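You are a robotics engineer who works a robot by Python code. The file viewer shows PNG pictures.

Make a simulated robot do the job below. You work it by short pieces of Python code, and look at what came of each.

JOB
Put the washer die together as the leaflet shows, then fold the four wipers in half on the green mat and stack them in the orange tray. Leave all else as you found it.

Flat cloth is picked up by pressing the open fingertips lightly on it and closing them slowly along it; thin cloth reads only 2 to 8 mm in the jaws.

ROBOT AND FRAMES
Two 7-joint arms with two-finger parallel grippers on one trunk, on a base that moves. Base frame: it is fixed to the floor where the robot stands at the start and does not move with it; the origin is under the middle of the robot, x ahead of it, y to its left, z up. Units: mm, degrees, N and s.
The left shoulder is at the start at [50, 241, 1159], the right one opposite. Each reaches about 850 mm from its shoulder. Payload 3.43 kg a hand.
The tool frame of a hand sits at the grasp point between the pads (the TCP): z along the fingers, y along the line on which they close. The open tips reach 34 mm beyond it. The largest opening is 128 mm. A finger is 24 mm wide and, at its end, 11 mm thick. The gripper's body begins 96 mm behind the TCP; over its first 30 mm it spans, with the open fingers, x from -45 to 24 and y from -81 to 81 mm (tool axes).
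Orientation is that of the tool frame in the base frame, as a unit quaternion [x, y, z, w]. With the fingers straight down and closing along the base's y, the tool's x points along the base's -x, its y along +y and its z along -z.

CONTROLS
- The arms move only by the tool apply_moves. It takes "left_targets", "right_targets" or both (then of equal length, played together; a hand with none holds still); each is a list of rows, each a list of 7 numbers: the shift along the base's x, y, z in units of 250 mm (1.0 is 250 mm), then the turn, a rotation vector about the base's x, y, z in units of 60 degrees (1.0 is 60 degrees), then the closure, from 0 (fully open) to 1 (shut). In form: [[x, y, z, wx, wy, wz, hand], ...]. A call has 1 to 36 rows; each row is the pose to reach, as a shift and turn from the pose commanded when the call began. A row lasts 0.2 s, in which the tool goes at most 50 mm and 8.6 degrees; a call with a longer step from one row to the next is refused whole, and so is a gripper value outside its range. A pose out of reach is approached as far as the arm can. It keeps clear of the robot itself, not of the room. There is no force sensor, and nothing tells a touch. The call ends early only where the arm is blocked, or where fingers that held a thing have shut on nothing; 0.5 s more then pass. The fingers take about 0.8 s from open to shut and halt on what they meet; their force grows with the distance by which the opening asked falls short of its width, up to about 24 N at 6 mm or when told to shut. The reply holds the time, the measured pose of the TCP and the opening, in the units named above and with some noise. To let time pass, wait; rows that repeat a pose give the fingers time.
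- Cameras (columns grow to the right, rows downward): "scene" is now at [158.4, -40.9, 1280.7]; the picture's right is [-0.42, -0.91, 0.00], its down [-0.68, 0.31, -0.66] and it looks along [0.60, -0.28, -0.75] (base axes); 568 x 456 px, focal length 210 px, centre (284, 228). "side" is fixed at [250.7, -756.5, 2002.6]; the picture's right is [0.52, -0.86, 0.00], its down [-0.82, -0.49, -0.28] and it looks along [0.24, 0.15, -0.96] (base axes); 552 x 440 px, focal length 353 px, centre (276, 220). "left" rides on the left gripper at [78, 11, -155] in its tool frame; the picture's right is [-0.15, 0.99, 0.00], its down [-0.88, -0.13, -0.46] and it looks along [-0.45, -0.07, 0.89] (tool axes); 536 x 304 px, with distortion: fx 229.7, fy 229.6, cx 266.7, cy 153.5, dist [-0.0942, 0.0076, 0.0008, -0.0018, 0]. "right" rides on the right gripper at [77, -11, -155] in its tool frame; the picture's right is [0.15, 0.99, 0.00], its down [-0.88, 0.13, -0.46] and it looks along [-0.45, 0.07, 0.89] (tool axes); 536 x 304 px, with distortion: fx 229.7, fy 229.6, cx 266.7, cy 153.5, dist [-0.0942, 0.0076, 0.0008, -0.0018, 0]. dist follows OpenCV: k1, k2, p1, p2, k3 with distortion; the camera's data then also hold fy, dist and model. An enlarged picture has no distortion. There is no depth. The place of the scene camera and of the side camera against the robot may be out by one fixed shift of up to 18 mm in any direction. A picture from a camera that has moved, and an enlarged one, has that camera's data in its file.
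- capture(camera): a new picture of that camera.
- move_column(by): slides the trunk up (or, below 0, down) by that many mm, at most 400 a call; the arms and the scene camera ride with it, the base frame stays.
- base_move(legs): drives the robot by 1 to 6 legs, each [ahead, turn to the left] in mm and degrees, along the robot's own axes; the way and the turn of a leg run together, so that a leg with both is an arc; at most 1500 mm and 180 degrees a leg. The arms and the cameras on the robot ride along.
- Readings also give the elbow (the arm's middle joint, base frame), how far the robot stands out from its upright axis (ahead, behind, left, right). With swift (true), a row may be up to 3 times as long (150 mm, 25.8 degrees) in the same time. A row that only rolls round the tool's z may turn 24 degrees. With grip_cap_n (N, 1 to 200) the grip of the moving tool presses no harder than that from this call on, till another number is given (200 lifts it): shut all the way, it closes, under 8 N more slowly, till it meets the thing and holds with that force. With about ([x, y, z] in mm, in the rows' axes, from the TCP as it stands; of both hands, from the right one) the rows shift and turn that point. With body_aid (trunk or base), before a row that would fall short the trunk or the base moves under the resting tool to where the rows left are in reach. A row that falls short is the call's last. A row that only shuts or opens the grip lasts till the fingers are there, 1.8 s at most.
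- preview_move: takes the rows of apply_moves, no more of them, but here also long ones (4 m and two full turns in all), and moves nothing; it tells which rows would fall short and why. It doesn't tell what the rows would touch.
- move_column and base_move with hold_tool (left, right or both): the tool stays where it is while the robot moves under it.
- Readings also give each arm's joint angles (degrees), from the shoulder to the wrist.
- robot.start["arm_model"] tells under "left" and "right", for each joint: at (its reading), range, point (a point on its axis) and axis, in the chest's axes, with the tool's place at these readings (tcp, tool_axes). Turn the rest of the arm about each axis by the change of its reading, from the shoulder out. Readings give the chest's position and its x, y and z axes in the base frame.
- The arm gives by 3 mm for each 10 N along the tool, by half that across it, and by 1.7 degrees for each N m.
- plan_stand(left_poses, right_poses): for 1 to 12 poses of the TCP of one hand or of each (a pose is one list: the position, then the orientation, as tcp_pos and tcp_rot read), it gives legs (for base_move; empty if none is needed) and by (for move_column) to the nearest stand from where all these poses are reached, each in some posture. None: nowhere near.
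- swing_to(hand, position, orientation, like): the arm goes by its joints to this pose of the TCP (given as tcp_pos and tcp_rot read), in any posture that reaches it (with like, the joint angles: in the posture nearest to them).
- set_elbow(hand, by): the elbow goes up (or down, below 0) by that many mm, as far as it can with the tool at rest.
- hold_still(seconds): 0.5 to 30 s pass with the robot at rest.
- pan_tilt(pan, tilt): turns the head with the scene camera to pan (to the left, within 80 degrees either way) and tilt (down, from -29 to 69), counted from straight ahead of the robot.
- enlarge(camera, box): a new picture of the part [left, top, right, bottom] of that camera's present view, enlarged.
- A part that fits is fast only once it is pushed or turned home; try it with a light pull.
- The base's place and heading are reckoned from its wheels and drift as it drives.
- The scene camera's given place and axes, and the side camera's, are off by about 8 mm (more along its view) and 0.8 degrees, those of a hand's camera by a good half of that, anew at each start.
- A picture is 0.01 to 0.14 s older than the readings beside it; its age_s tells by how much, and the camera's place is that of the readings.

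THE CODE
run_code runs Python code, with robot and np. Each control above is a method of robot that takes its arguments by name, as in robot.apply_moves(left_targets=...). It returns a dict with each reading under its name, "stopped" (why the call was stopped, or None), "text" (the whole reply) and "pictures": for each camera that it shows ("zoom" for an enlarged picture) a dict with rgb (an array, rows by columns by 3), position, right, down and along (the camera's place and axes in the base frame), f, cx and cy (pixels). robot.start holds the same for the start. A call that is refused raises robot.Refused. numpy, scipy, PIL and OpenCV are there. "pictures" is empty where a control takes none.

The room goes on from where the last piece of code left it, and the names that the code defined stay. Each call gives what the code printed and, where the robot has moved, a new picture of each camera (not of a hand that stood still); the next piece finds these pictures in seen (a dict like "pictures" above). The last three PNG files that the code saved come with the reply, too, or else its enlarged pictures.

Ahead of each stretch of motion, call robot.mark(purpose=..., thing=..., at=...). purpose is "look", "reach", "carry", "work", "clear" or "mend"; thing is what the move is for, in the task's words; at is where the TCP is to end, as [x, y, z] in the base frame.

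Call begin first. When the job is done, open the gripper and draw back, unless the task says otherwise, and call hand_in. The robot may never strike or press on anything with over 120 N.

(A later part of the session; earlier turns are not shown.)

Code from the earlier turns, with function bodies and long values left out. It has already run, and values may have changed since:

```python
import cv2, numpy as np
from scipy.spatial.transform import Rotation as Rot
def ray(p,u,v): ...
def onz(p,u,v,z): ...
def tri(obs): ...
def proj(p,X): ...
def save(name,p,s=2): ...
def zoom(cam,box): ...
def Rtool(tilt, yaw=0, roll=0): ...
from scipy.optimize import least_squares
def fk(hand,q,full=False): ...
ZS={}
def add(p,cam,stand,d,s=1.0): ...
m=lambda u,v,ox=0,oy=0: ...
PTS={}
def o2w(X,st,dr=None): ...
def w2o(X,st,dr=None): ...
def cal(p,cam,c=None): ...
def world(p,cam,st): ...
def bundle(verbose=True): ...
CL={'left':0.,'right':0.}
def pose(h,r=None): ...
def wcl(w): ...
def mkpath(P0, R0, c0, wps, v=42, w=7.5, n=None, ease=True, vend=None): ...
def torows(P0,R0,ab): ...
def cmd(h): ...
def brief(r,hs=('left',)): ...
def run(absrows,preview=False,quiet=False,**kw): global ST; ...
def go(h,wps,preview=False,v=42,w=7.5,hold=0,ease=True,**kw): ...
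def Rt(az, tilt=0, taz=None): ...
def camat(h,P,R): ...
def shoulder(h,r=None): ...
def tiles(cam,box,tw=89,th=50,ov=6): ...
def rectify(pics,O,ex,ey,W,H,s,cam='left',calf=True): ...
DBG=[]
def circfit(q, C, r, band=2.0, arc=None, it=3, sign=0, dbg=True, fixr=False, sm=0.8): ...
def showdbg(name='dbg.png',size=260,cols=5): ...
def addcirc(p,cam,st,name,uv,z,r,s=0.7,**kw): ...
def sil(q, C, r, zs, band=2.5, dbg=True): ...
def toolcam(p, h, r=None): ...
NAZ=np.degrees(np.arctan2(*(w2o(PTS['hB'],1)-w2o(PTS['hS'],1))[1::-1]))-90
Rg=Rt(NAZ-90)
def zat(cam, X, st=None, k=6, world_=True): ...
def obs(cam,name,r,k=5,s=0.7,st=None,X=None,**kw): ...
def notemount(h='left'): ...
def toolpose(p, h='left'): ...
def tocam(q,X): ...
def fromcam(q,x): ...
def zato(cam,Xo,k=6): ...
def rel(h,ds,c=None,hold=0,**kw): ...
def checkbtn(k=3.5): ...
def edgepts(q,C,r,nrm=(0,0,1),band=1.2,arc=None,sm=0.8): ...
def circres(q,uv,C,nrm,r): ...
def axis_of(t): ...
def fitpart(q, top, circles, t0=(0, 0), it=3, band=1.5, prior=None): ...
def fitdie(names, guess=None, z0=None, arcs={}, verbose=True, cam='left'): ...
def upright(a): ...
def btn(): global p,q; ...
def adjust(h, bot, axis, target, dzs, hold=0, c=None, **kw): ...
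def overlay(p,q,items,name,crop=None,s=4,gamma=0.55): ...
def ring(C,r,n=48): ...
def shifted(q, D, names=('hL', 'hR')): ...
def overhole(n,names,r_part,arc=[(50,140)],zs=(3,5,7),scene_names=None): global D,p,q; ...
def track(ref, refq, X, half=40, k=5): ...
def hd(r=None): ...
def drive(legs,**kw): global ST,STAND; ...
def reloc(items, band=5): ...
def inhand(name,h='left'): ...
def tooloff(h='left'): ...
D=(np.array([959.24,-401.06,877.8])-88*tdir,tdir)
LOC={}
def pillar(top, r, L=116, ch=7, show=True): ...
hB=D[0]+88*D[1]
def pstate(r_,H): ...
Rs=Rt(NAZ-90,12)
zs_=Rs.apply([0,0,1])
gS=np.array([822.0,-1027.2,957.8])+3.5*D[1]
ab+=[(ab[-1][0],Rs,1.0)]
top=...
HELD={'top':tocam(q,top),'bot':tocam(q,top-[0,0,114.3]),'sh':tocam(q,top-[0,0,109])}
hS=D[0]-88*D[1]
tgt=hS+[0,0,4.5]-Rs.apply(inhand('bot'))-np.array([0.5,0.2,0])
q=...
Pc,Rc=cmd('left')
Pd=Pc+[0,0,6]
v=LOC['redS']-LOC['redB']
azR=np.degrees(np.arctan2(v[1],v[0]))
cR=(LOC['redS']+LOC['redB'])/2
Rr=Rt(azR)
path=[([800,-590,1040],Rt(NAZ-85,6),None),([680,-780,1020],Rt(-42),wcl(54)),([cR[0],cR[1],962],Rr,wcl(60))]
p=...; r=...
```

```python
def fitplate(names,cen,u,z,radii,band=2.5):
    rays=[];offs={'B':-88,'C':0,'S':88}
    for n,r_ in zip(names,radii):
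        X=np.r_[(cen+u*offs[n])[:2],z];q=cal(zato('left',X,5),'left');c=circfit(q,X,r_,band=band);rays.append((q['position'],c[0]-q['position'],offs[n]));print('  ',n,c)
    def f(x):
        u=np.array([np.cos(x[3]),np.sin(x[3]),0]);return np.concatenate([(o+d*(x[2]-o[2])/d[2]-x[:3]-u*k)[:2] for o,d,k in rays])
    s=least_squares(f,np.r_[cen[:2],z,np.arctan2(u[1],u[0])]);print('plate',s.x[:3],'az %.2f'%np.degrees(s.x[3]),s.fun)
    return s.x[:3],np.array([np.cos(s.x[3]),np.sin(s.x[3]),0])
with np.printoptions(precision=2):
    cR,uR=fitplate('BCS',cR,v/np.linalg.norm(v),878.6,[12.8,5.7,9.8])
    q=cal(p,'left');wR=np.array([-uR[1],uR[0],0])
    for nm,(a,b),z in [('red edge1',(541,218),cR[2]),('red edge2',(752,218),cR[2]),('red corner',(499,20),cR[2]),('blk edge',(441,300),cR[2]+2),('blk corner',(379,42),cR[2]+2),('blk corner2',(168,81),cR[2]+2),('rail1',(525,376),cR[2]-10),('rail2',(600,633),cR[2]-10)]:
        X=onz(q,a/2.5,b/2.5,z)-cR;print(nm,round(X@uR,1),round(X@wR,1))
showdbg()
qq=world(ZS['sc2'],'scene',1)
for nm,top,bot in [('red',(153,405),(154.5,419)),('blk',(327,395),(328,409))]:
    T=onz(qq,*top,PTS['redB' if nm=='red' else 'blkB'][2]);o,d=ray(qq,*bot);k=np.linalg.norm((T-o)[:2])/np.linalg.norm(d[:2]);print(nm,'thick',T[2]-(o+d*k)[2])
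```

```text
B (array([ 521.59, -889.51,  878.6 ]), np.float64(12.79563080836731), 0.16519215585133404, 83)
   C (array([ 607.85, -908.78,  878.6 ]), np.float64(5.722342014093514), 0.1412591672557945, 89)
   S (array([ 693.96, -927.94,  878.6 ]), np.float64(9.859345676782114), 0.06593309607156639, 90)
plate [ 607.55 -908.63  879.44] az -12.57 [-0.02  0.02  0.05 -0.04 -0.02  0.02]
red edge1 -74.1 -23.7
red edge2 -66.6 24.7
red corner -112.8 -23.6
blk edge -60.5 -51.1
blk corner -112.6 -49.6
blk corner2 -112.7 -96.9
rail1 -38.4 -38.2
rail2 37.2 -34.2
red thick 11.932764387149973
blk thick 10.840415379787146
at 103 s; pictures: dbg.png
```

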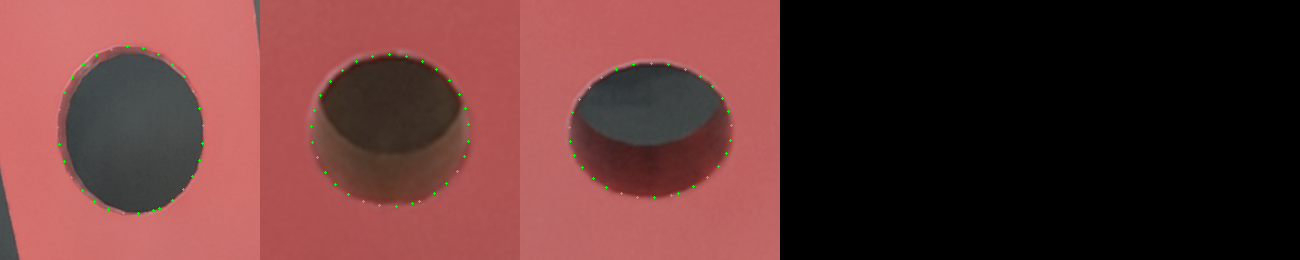

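```python
gR=np.r_[cR[:2]+[0.3,0],898.5]
robot.mark(purpose='reach',thing='red plate',at=[float(v) for v in gR])
ab=mkpath(*cmd('left'),CL['left'],[(gR,Rr,wcl(59))],v=28);ab+=[(ab[-1][0],Rr,1.0)]
r=run({'left':ab})
with np.printoptions(precision=2):
    pp=zato('left',cR,5);q=cal(pp,'left');cc=circfit(q,cR,5.7,band=2);print(cc,tooloff())
    qb=cal(zato('left',cR-88*uR,4),'left');cb=circfit(qb,cR-88*uR,12.8,band=2);print(cb,cR-88*uR)
showdbg()
u_=cc[0]-cb[0];u_/=np.linalg.norm(u_);print(np.degrees(np.arctan2(u_[1],u_[0])))
HELD={'C':tocam(q,cc[0]),'B':tocam(q,cc[0]-88*u_),'S':tocam(q,cc[0]+88*u_)}
```

```text
left [607.6, -908.2, 898.1] [0.111, 0.994, 0.001, 0.0] w 48.0 q [71.9, 50.7, -73.7, 114.1, 80.5, -96.5, 103.8] elb [724.0, -633.0, 1103.0]
base [190.1, -690.6, -55.4] chest [194.5, -691.4, 1163.8] stopped None t 105.0
["left joints allow a turn about the tool's z of: [270.0, -70.0]"]
(array([ 607.54, -908.65,  879.44]), np.float64(5.715080924549989), 0.14718283524418588, 90) [-0.13  0.39 -0.34]
(array([ 521.53, -889.53,  879.44]), np.float64(12.761245827807178), 0.12984091148498755, 83) [ 521.66 -889.48  879.44]
-12.537489300565678
at 105 s; pictures: scene, left, side, dbg.png
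```

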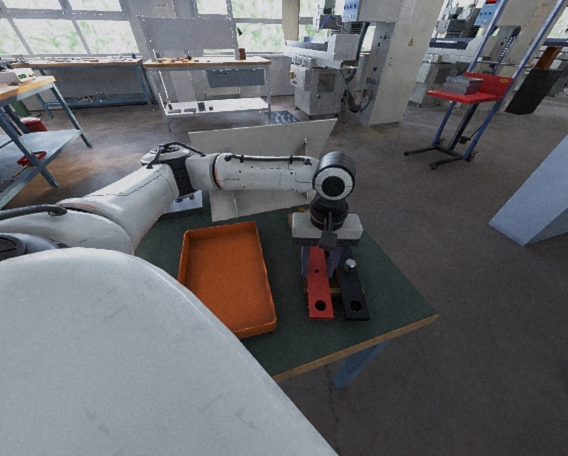

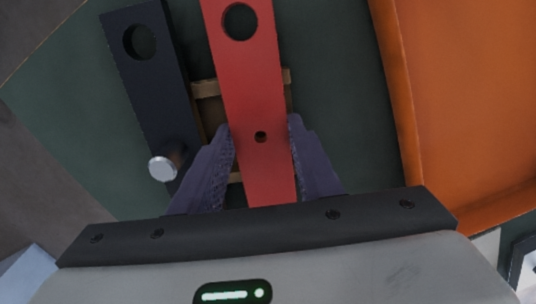

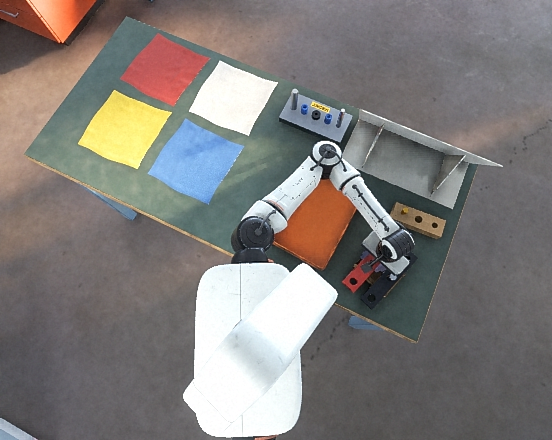

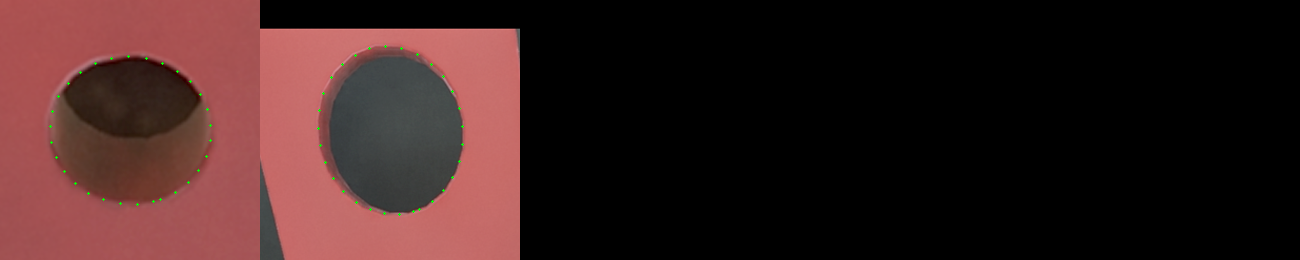

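```python
tB=hB+[-0.33,0.02,94.6];tS=hS+[0.27,-0.04,95.0];mid=(tB+tS)/2;vv=tS-tB;azD=np.degrees(np.arctan2(vv[1],vv[0]));print(mid,azD)
Rd=Rt(azD+(azR+12.54))
tgt=mid+[0,0,12+4.5]-Rd.apply(inhand('C'))-np.array([0.4,0.1,-0.6])
path=[(gR+[2,2,55],Rr,1),([670,-740,1018],Rt(-45),1),([800,-535,1032],Rt(-77),1),([900,-495,1030],Rd,1),(tgt+[-5,0,12],Rd,1),(tgt,Rd,1)]
if 'every row' in go('left',path,preview=True):
    robot.mark(purpose='carry',thing='red plate',at=[float(mid[0]),float(mid[1]),939.])
    r=go('left',path,v=36,w=6.5,hold=1)
    with np.printoptions(precision=2):
        print('off',tooloff())
        p=robot.capture(camera='left')['pictures']['left'];q=cal(p,'left');C,B,S=[fromcam(q,HELD[k]) for k in 'CBS'];print('pred',B,C,S)
        qc=cal(zato('left',C,5),'left');print(circfit(qc,C,5.7));pb_=zato('left',B,4);qb=cal(pb_,'left');print(circfit(qb,B,12.8),'pillar',circfit(qb,tB,9,band=2),tB,tS)
        ps=zato('scene',mid,2.4);qs=dict(cal(ps,'scene'));qs['position']=qs['position']-np.array([-0.9,-1.3,0])
        overlay(ps,qs,[(ring(B,12.8,16),(255,255,0)),(ring(S,9.8,16),(255,255,0))],'b.png',(110,130,470,350),4)
    showdbg()
```

```text
[ 969.6 -488.5  972.6] -83.0587777660386
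19 rows: every row is in reach
left [968.9, -488.4, 1008.4] [0.664, 0.748, -0.001, 0.0] w 47.9 q [67.8, 91.7, -50.0, 53.3, 79.8, -104.6, -67.3] elb [682.0, -428.0, 1173.0]
base [190.2, -690.7, -55.4] chest [195.5, -691.2, 1163.6] stopped None t 110.6
["left joints allow a turn about the tool's z of: [100.0, -240.0]"]
off [-0.31 -0.24 -0.09]
pred [ 957.96 -401.53  989.3 ] [ 968.87 -488.86  989.61] [ 979.77 -576.18  989.92]
(array([ 969.13, -488.89,  989.61]), np.float64(5.779683588530325), 0.17854727851059304, 90)
(array([ 957.8 , -401.29,  989.3 ]), np.float64(12.944249610435472), 0.155640887261987, 78) pillar (array([ 958.89, -400.47,  972.4 ]), np.float64(9.015538070209962), 0.08701874079510906, 88) [ 958.91 -401.04  972.4 ] [ 980.2  -575.88  972.8 ]
at 111 s; pictures: scene, left, side, b.png, dbg.png
```

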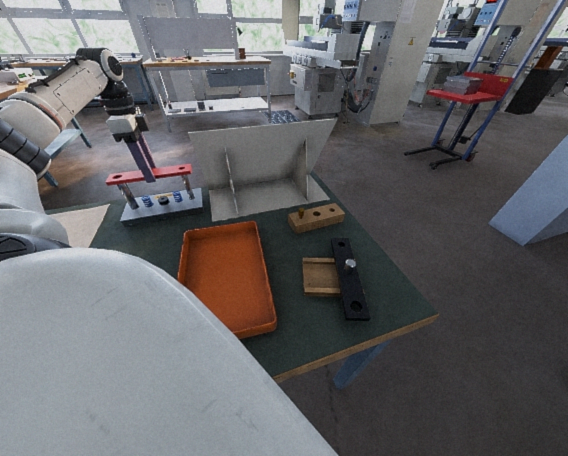

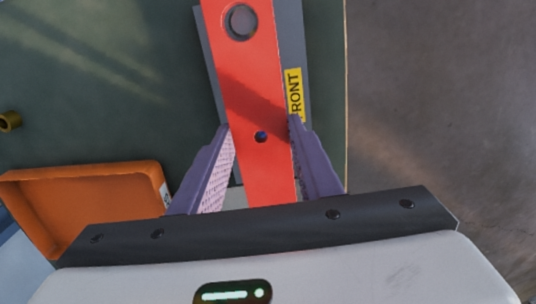

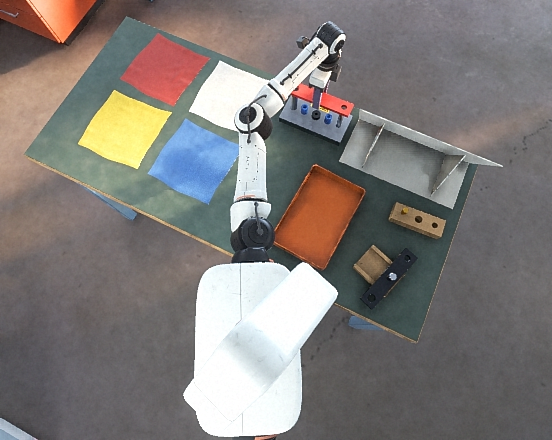

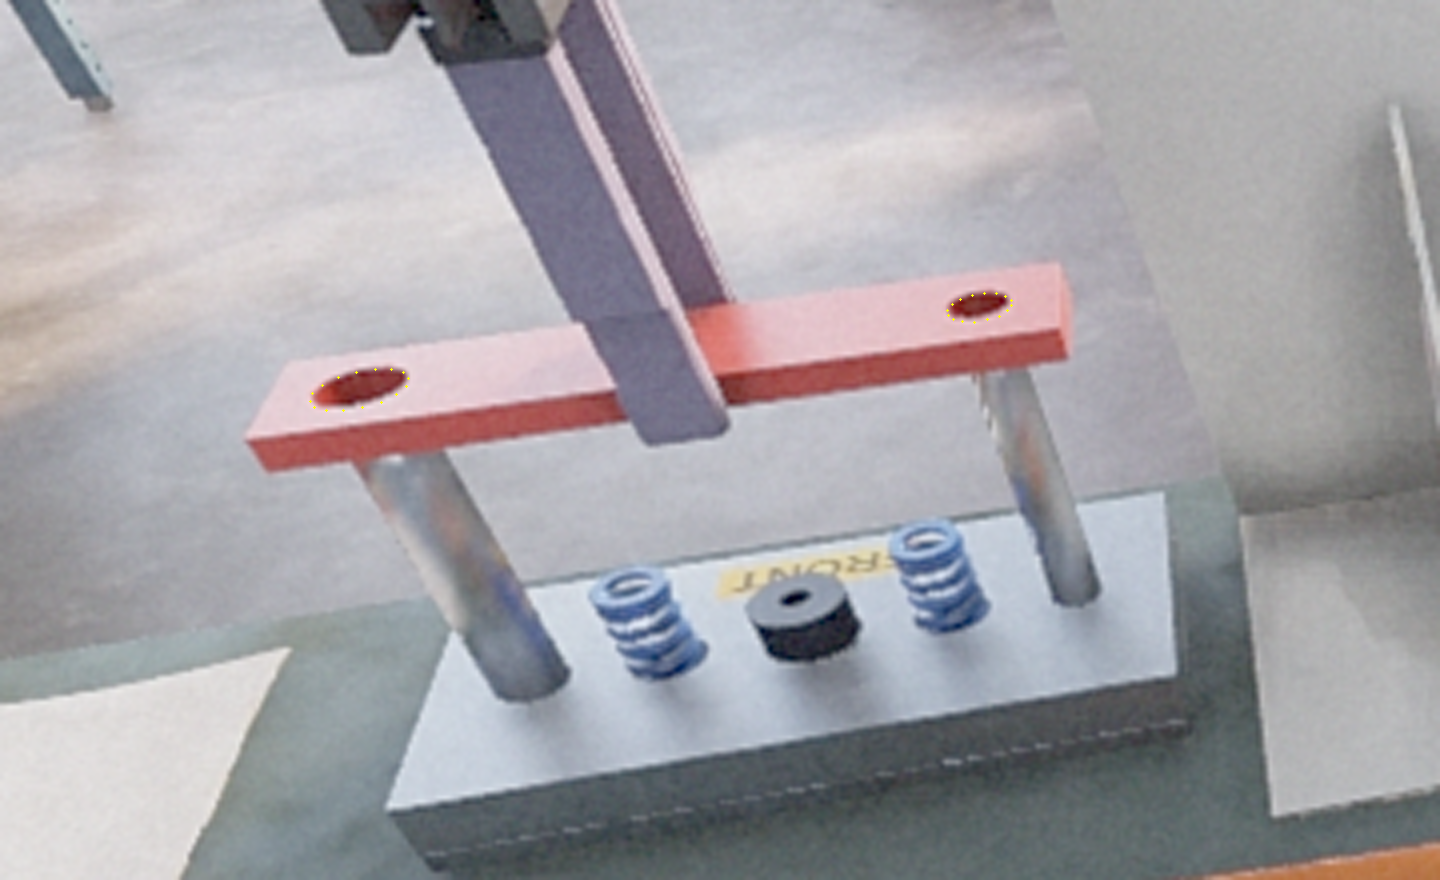

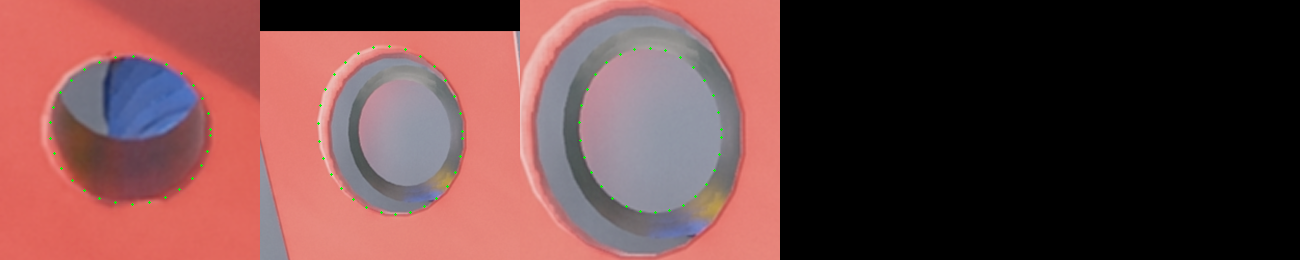

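```python
robot.mark(purpose='carry',thing='red plate',at=[float(mid[0]),float(mid[1]),939.])
Pc,Rc=cmd('left');Rn=Rot.from_euler('z',-0.15,degrees=True)*Rc
r=run({'left':[(Pc+[0.5,0.6,z],Rn,1) for z in(-1.5,-4,-7.5,-11.5,-16,-20)]});o1=tooloff();print(o1)
if o1[2]<1.0:
    r=rel('left',[[0,-0.1,z] for z in(-4,-11,-19,-27,-35,-42,-47,-50,-51)]);o2=tooloff();print(o2)
    with np.printoptions(precision=2):
        p=robot.capture(camera='left')['pictures']['left'];q=cal(p,'left');C,B,S=[fromcam(q,HELD[k]) for k in 'CBS'];print('pred',B,C,S,'rel',C-D[0])
        ps=zato('scene',D[0]+[0,0,45],2.4);qs=dict(cal(ps,'scene'));qs['position']=qs['position']-np.array([-0.9,-1.3,0])
        overlay(ps,qs,[(ring(B,12.8,16),(255,255,0)),(ring(S,9.8,16),(255,255,0))],'b.png',(110,110,470,330),4)
```

```text
left [970.1, -487.9, 987.8] [0.663, 0.748, -0.001, 0.0] w 47.9 q [65.0, 92.8, -53.3, 53.9, 84.1, -100.1, -66.8] elb [680.0, -424.0, 1174.0]
base [190.1, -690.6, -55.4] chest [195.5, -691.2, 1163.6] stopped None t 112.1
["left joints allow a turn about the tool's z of: [100.0, -230.0]"]
[ 0.3 -0.4 -0.6]
left [969.3, -487.9, 939.1] [0.663, 0.748, -0.001, 0.001] w 48.0 q [59.6, 94.5, -61.4, 55.8, 92.9, -89.8, -65.9] elb [676.0, -418.0, 1175.0]
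base [190.1, -690.6, -55.4] chest [195.0, -691.2, 1163.7] stopped None t 114.0
["left joints allow a turn about the tool's z of: [100.0, -230.0]"]
[-0.5 -0.3  1.7]
pred [ 958.15 -401.15  920.09] [ 969.16 -488.46  920.41] [ 980.17 -575.77  920.74] rel [-0.42 -0.01 42.61]
at 114 s; pictures: scene, left, side, b.png
```

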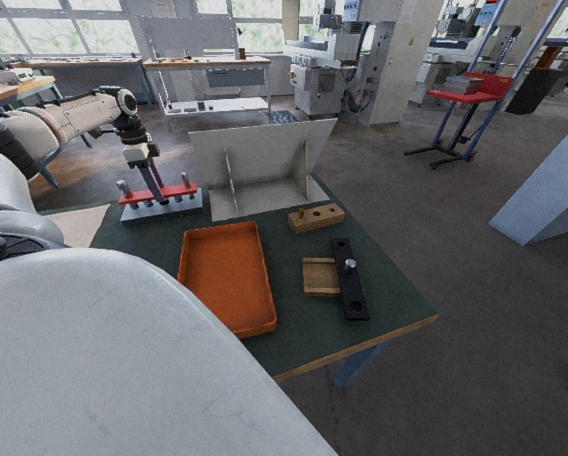

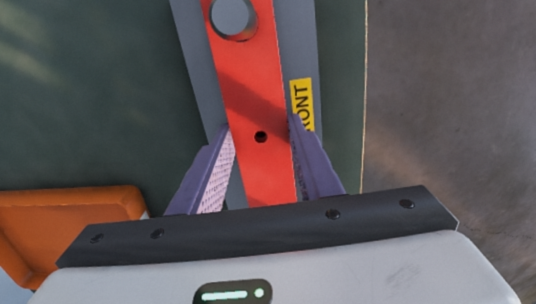

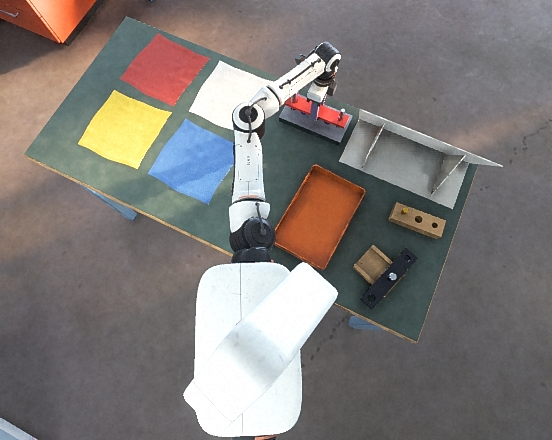

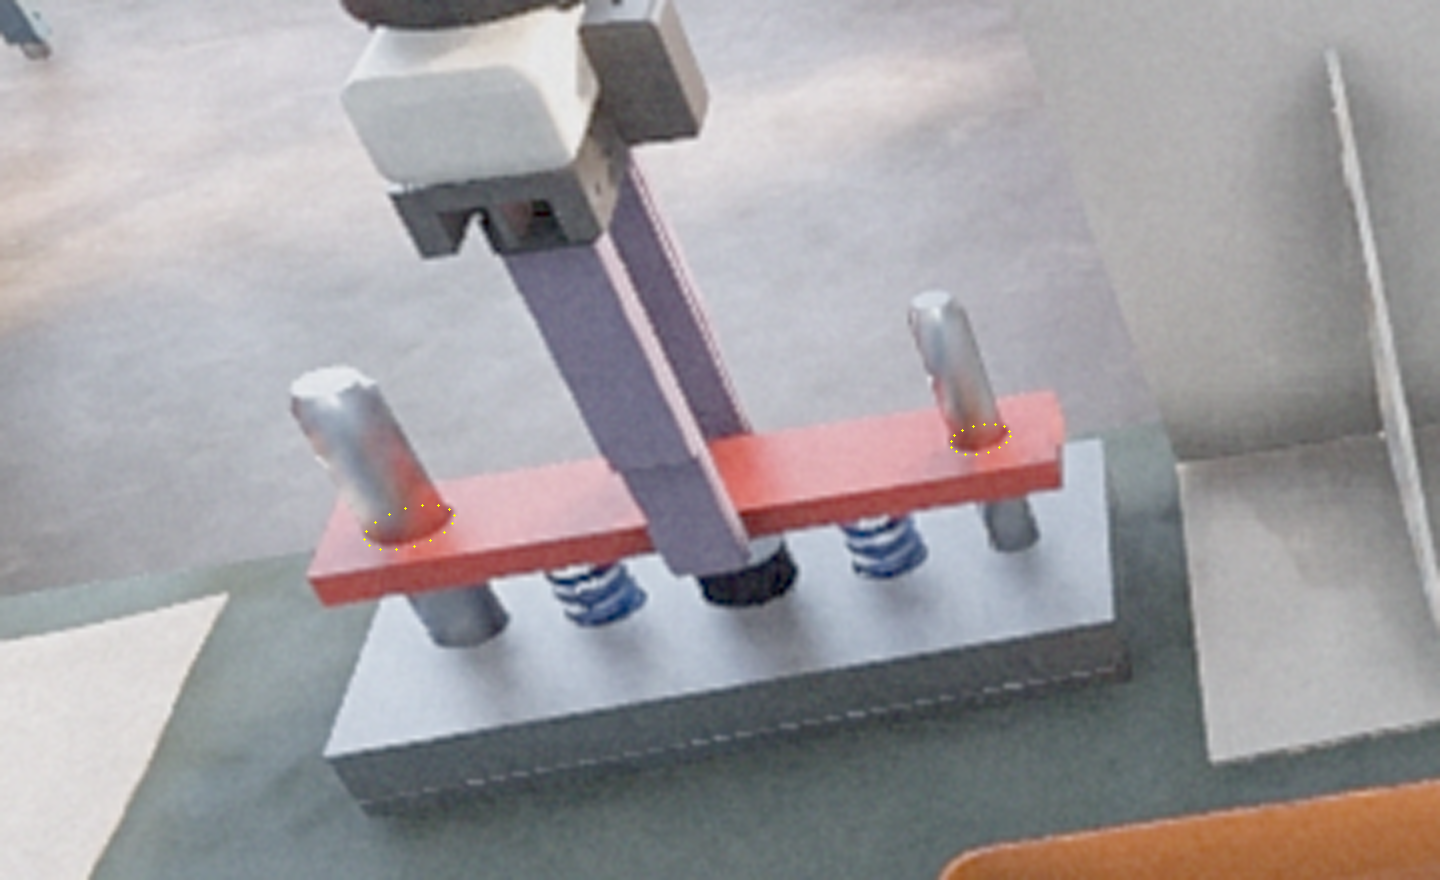

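```python
robot.mark(purpose='clear',thing='red plate',at=[940.,-495.,1012.])
Pc,Rc=cmd('left');Pd=Pc+[0,0,2]
r=run({'left':[(Pd,Rc,1),(Pd,Rc,wcl(62))]+mkpath(Pd,Rc,wcl(62),[(Pd+[0,0,32],Rc,None),(Pd+[-12,0,68],Rg,wcl(56))],v=35)},quiet=True)
with np.printoptions(precision=2):
    RC=D[0]+[-0.3,0,42.4];pp=zato('left',RC,6);q=cal(pp,'left');cc=circfit(q,RC,5.7,band=1.5);print('red centre hole',cc,'die centre',D[0]);RC=cc[0]
    tB=pillar(tB,12);print('tB',tB)
    pp=zato('left',tS,6);print('tS',circfit(cal(pp,'left'),tS,6))
showdbg()
pn=LOC['pinT'].copy()
path=[([785,-590,1030],Rg,None),([772,-790,1025],Rg,None),([pn[0],pn[1]+2,978],Rg,wcl(36))]
if 'every row' in go('left',path,preview=True):
    robot.mark(purpose='reach',thing='punch',at=[float(pn[0]),float(pn[1]),930.])
    r=go('left',path)
    p=zato('left',pn-[0,0,8],5);save('a.png',p,2)
    with np.printoptions(precision=2): q=cal(p,'left');print(circfit(q,pn,7.8,band=0.7),circfit(q,pn-[0,0,1],8.9,band=0.6,arc=[(190,350)]))
    qs=world(ZS['sc1'],'scene',1);X=PTS['pinT']
    overlay(ZS['sc1'],qs,[(ring(X-[0,0,1],9,24),(255,0,0)),(ring(X-[0,0,22],9,24),(0,255,0)),(ring(X-[0,0,31],5.5,24),(0,255,255))],'b.png',(95,185,170,280),8)
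    showdbg('dbg2.png')
```

```text
red centre hole (array([ 969.46, -488.67,  920.2 ]), np.float64(5.718472508376433), 0.14335055591767398, 90) die centre [ 969.58 -488.45  877.8 ]
tB [ 959.14 -400.71  972.3 ]
tS (array([ 980.09, -575.74,  972.8 ]), np.float64(5.862385024449545), 0.22586568741361165, 73)
15 rows: every row is in reach
left [803.6, -916.8, 978.0] [0.663, 0.749, 0.003, 0.001] w 34.9 q [80.3, 50.8, -64.9, 77.3, 79.5, -105.7, -4.0] elb [728.0, -637.0, 1136.0]
base [190.1, -690.7, -55.4] chest [194.4, -691.5, 1163.3] stopped None t 120.1
["left joints allow a turn about the tool's z of: [160.0, -180.0]"]
(array([ 803.41, -919.68,  914.04]), np.float64(8.398554448771977), 0.19706126987955783, 78) (array([ 803.42, -919.25,  913.04]), np.float64(9.052763966311055), 0.028823615688777362, 54)
at 120 s; pictures: scene, left, side, a.png, b.png, dbg2.png
```

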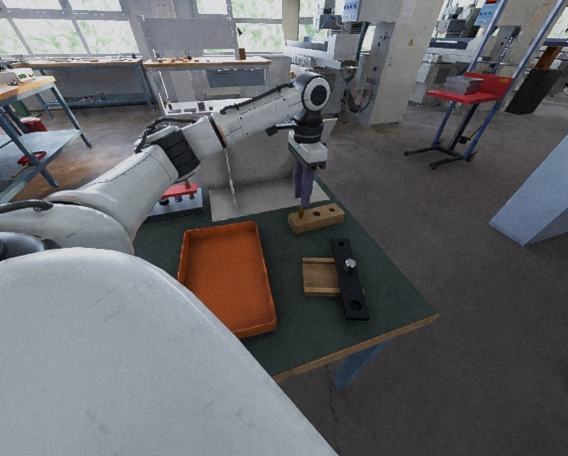

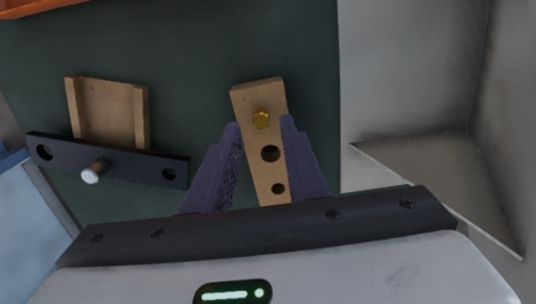

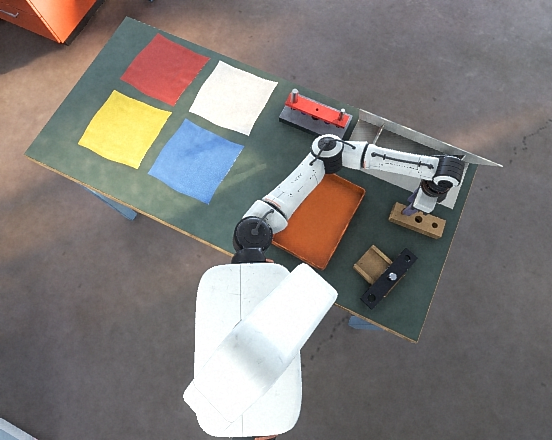

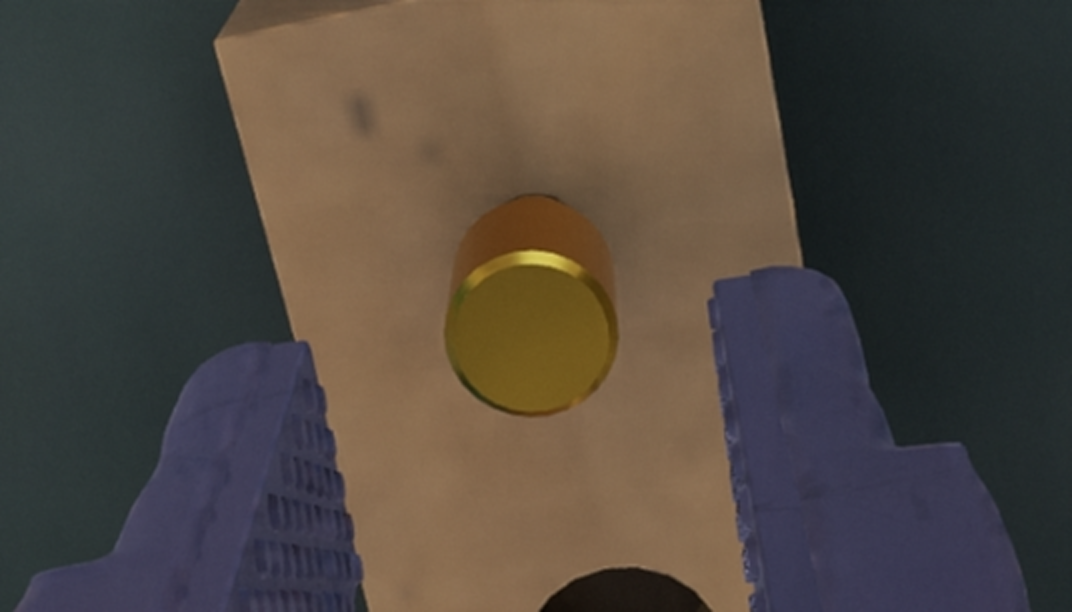

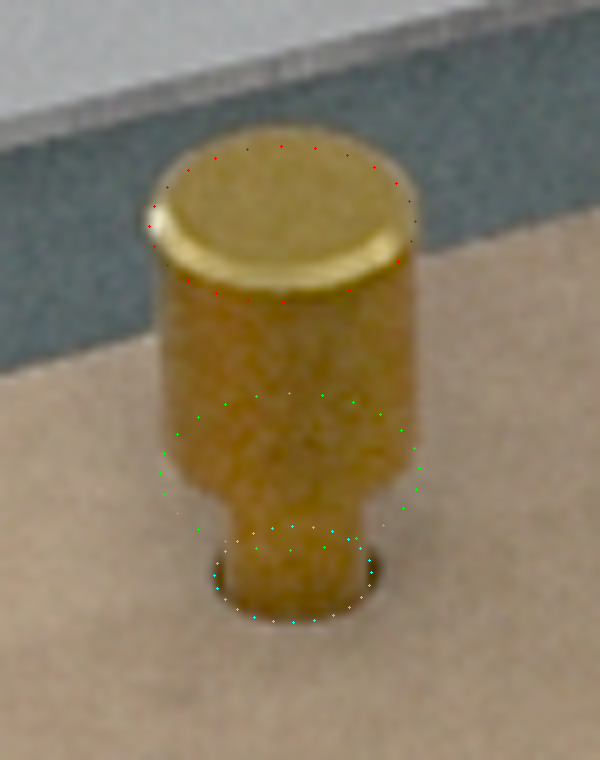

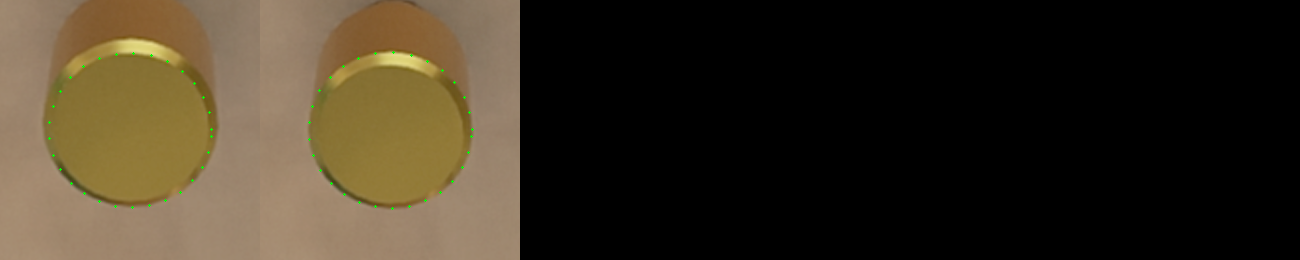

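```python
gP=np.array([803.4,-918.8,932.8])
robot.mark(purpose='reach',thing='punch',at=[float(v) for v in gP])
ab=mkpath(*cmd('left'),CL['left'],[(gP,Rg,wcl(28))],v=28);ab+=[(ab[-1][0],Rg,1.0)]
r=run({'left':ab})
robot.mark(purpose='carry',thing='punch',at=[float(RC[0]),float(RC[1]),958.])
r=go('left',[(gP+[0,0,48],Rg,1)],v=22)
with np.printoptions(precision=2):
    X=np.array([803.4,-918.8,914.3+48]);p=zato('left',X-[0,0,22],6);q=cal(p,'left');save('a.png',p,2.4)
    for k in range(3):
        c_=circfit(q,X,9,band=1.0 if k==0 else 0.5,arc=[(230,320),(60,130)],dbg=k==2);X=q['position']+(c_[0]-q['position'])*9/c_[1]
    print('head',X,c_)
    ps=zato('scene',X-[0,0,35],6);qs=cal(ps,'scene');print(sil(qs,X,5,X[2]-np.array([32,38,44,50]),band=2,dbg=False))
    overlay(ps,qs,[(ring(X-[0,0,19],9,24),(0,255,0)),(ring(X-[0,0,57],5,24),(255,0,0))],'b.png',(240,170,330,290),8)
showdbg()
```

```text
left [803.1, -918.7, 932.8] [0.663, 0.749, 0.002, -0.002] w 16.8 q [75.3, 50.9, -65.5, 77.4, 78.0, -100.7, -4.2] elb [726.0, -634.0, 1118.0]
base [190.1, -690.6, -55.4] chest [194.4, -691.4, 1163.3] stopped None t 122.0
["left joints allow a turn about the tool's z of: [160.0, -180.0]"]
left [803.5, -918.5, 980.4] [0.662, 0.75, 0.002, -0.002] w 16.8 q [80.1, 50.1, -63.7, 76.4, 79.0, -106.7, -4.3] elb [727.0, -640.0, 1135.0]
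base [190.1, -690.6, -55.4] chest [194.5, -691.5, 1163.3] stopped None t 123.2
["left joints allow a turn about the tool's z of: [160.0, -180.0]"]
head [ 803.38 -918.34  962.71] (array([ 803.38, -918.33,  962.72]), np.float64(8.99931243568764), 0.06691057413439656, 54)
(array([[930.71,  -0.75,   9.8 ],
       [924.71,  -0.85,   9.5 ],
       [918.71,  -0.92,   9.55],
       [912.71,  -0.4 ,   9.4 ]]), array([0.3 , 0.95, 0.  ]))
at 123 s; pictures: scene, left, side, a.png, b.png, dbg.png
```

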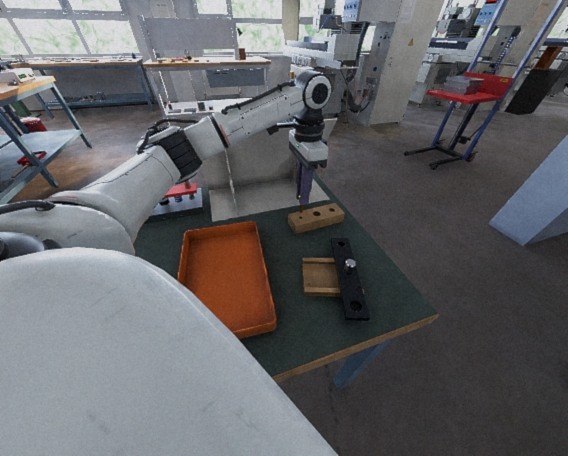

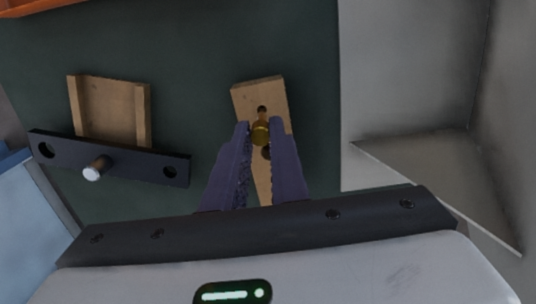

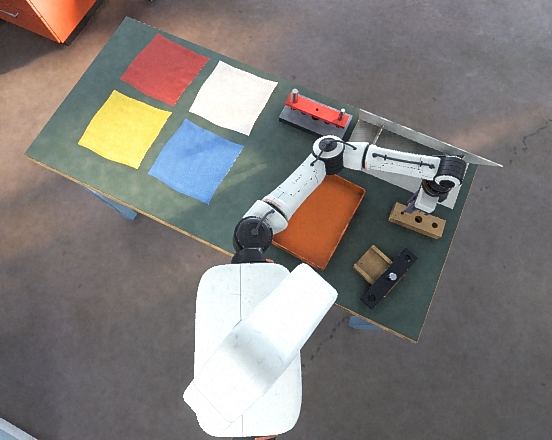

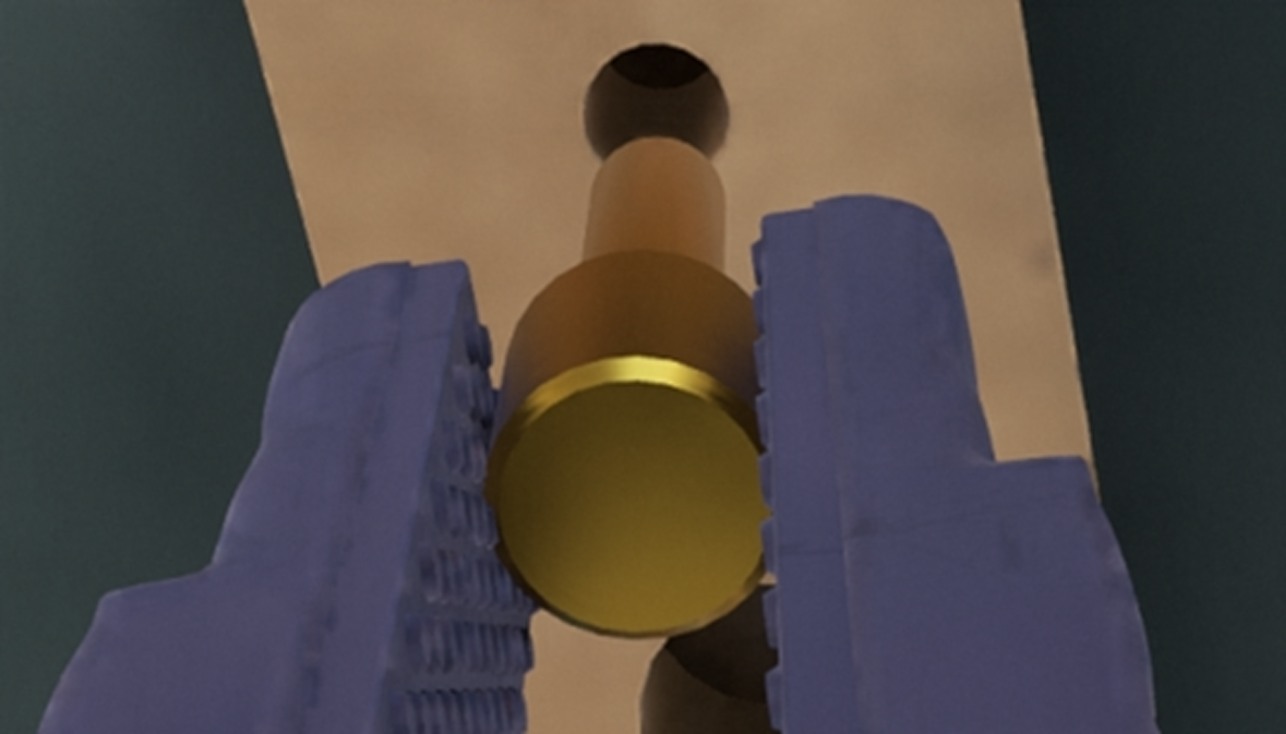

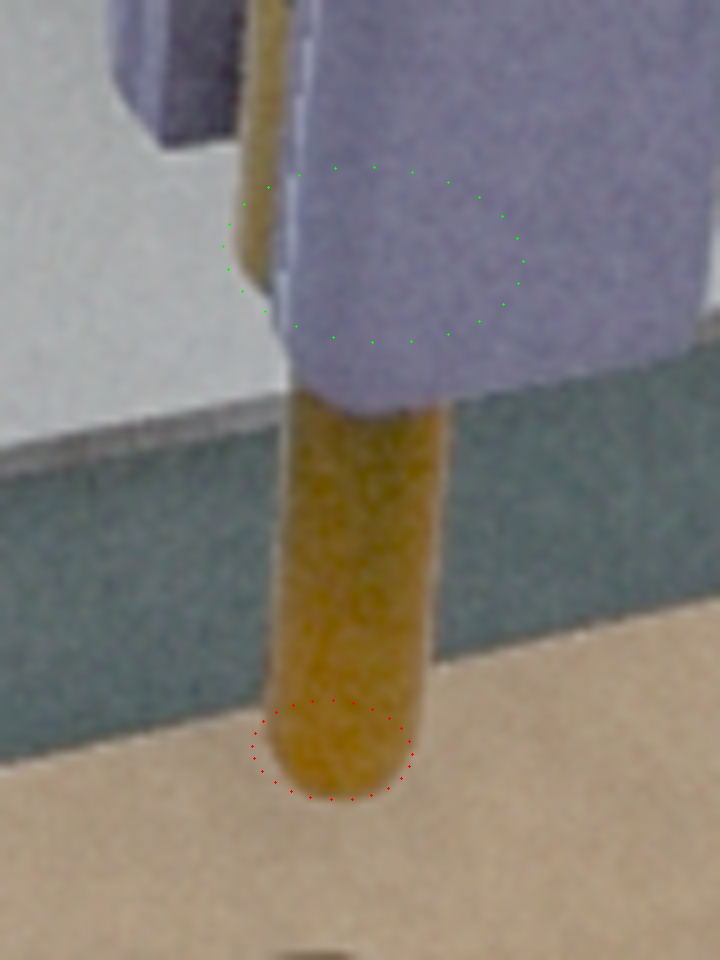

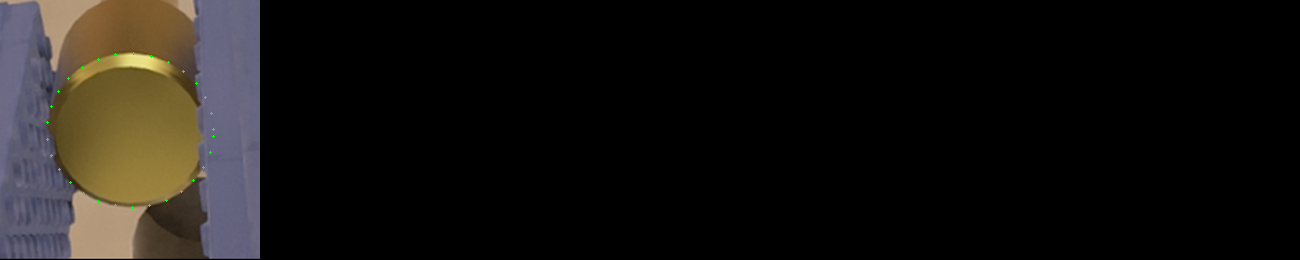

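```python
with np.printoptions(precision=2):
    tip=circfit(q,X-[0,0,56],5,band=1.0,arc=[(30,160)],fixr=True);print('tip shoulder',tip,'head',X)
HELD={'top':tocam(q,X),'sh':tocam(q,tip[0]),'bot':tocam(q,tip[0]-[0,0,1.5])}
ax=X-tip[0];ax/=np.linalg.norm(ax);Rp=upright(ax)*Rg if np.degrees(np.arccos(ax[2]))>0.6 else Rg;print(np.degrees(ax[:2]))
tgt=RC+[0,0,4]-Rp.apply(inhand('bot'))-np.array([0.1,0.1,-0.5])
path=[([785,-880,1008],Rg,1),([770,-760,1020],Rg,1),([785,-590,1025],Rp,1),([890,-500,1025],Rp,1),(tgt+[-5,0,16],Rp,1),(tgt,Rp,1)]
if 'every row' in go('left',path,preview=True):
    robot.mark(purpose='carry',thing='punch',at=[float(RC[0]),float(RC[1]),957.])
    r=go('left',path,hold=1)
    with np.printoptions(precision=2):
        p=zato('left',RC+[0,0,25],6);q=cal(p,'left');bot=fromcam(q,HELD['bot']);print('off',tooloff())
        print('hole',RC,'rim',circfit(q,RC,5.7,band=0.8,arc=[(20,170)],fixr=True,it=2)[0],'bot',bot,'top',fromcam(q,HELD['top']),'shoulder',circfit(q,fromcam(q,HELD['sh']),5,band=0.6,arc=[(40,150)],fixr=True,it=2)[0])
        save('a.png',p,2)
        ps=zato('scene',RC+[0,0,5],6);qs=dict(cal(ps,'scene'));qs['position']=qs['position']-np.array([-0.9,-1.3,0])
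        overlay(ps,qs,[(ring(RC,5.7,24),(0,255,0)),(ring(bot,3.5,24),(255,255,0))],'b.png',(240,180,330,270),9,gamma=1)
showdbg()
```

```text
tip shoulder (array([ 803.87, -918.34,  906.71]), 5, 0.020676182742498522, 42) head [ 803.38 -918.34  962.71]
[-0.5  0. ]
16 rows: every row is in reach
left [969.1, -488.2, 999.6] [0.663, 0.749, 0.001, -0.001] w 16.8 q [73.0, 91.8, -57.0, 53.5, 80.6, -103.1, -67.0] elb [682.0, -427.0, 1171.0]
base [190.1, -690.6, -55.4] chest [194.4, -691.3, 1162.3] stopped None t 126.8
["left joints allow a turn about the tool's z of: [100.0, -230.0]"]
off [-0.24  0.24 -0.31]
hole [ 969.46 -488.67  920.2 ] rim [ 969.17 -488.91  920.2 ] bot [ 969.29 -488.37  924.39] top [ 968.77 -488.23  981.89] shoulder [ 969.27 -488.31  925.89]
at 127 s; pictures: scene, left, side, a.png, b.png, dbg.png
```

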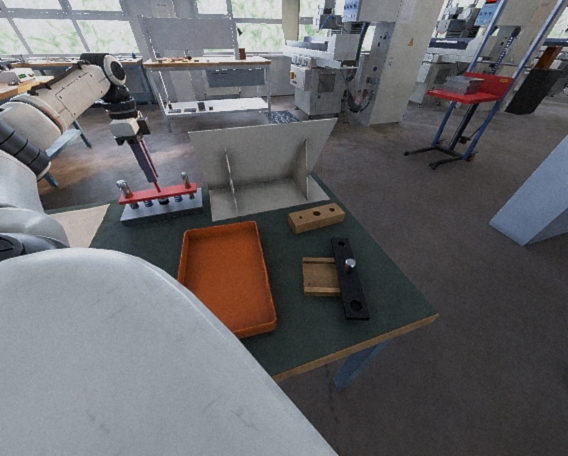

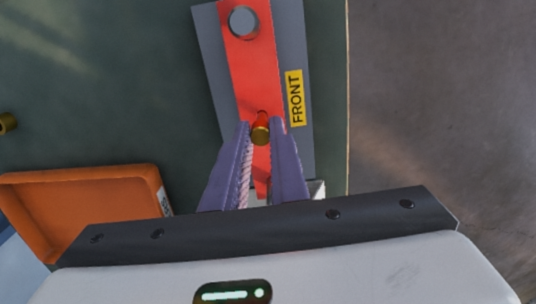

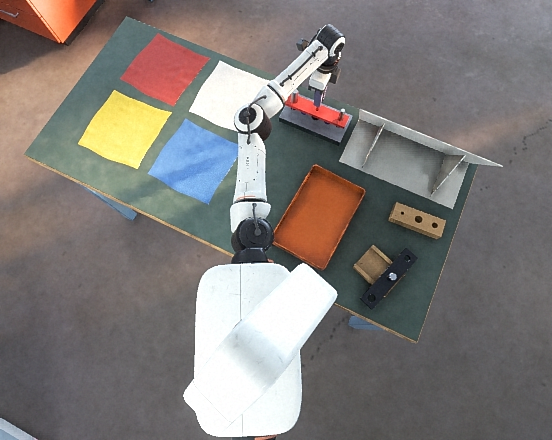

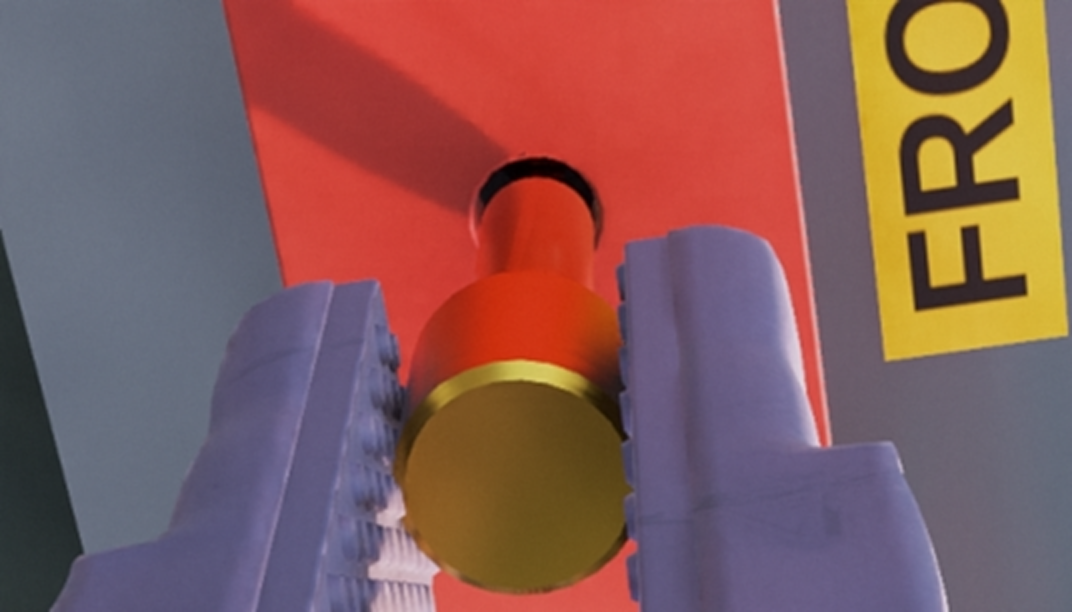

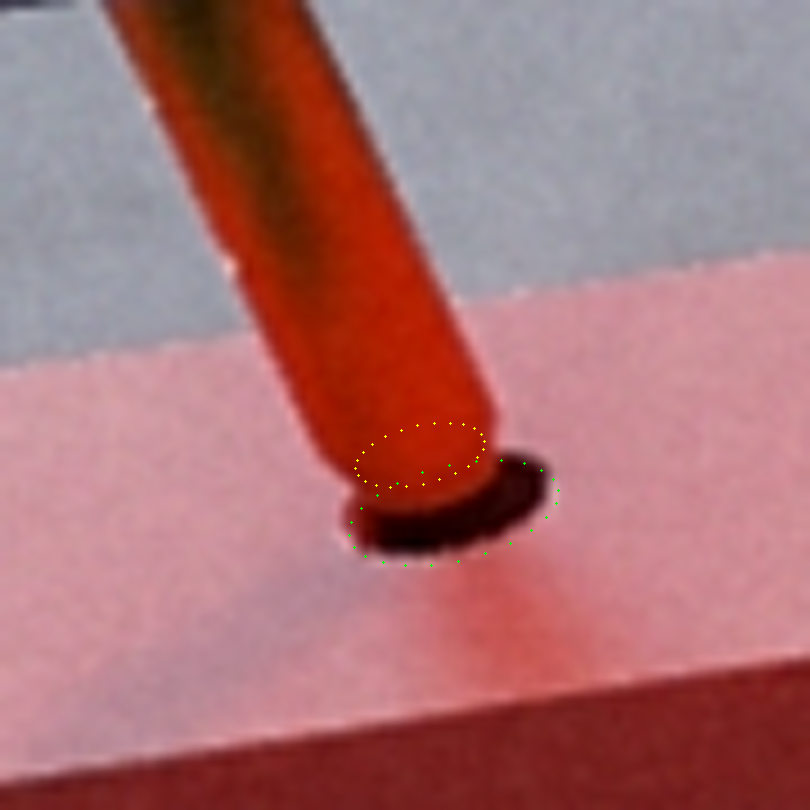

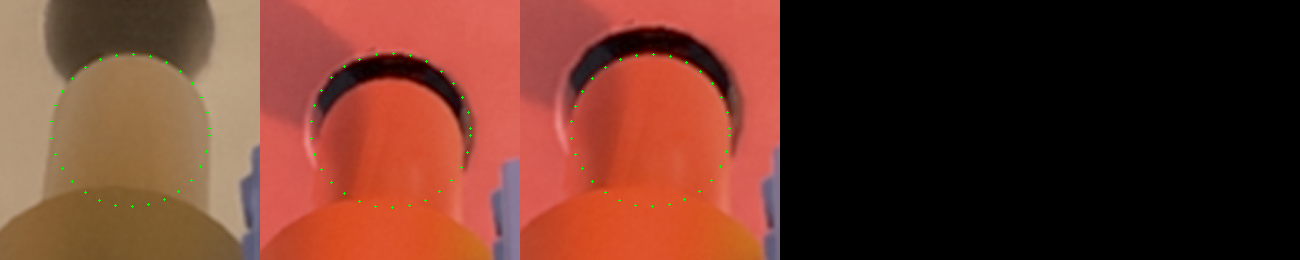

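```python
robot.mark(purpose='carry',thing='punch',at=[float(RC[0]),float(RC[1]),957.])
r=rel('left',[[0.1,0.0,z] for z in(-1,-2.5,-4.5,-7,-10)]);o1=tooloff();print(o1)
if o1[2]<1.0:
    r=rel('left',[[0.05,0.1,z] for z in(-4,-10,-15,-18,-21,-25,-29.5,-32.5,-33.5)]);o2=tooloff();print(o2)
    with np.printoptions(precision=2):
        q=cal(robot.capture(camera='left')['pictures']['left'],'left');X=fromcam(q,HELD['top']);print('pred head',X,X-RC)
        p=zato('left',X-[0,0,5],6);q=cal(p,'left');save('a.png',p,2)
        for k in range(3):
            c_=circfit(q,X,9,band=1.0 if k==0 else 0.5,arc=[(230,320),(60,130)],dbg=False);X=q['position']+(c_[0]-q['position'])*9/c_[1]
        print('head',X-RC)
        ps=zato('scene',RC+[0,0,-5],6);save('b.png',ps['rgb'][120:340,150:420],4)
```

```text
left [969.3, -489.0, 989.4] [0.662, 0.75, 0.001, -0.001] w 16.8 q [71.6, 92.4, -58.6, 54.0, 82.7, -101.0, -66.5] elb [681.0, -425.0, 1171.0]
base [190.1, -690.7, -55.4] chest [194.5, -691.4, 1162.3] stopped None t 128.0
["left joints allow a turn about the tool's z of: [100.0, -230.0]"]
[ 0.2 -0.4 -0.5]
left [969.6, -488.7, 957.6] [0.662, 0.749, 0.001, 0.0] w 16.8 q [67.7, 93.6, -63.4, 55.1, 88.5, -94.3, -65.9] elb [678.0, -420.0, 1171.0]
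base [190.1, -690.6, -55.4] chest [194.2, -691.5, 1162.4] stopped None t 130.0
["left joints allow a turn about the tool's z of: [100.0, -230.0]"]
[ 0.3 -0.4  1.2]
pred head [ 969.48 -488.76  939.89] [ 0.02 -0.09 19.69]
head [-0.3  -2.08 14.41]
at 130 s; pictures: scene, left, side, a.png, b.png
```

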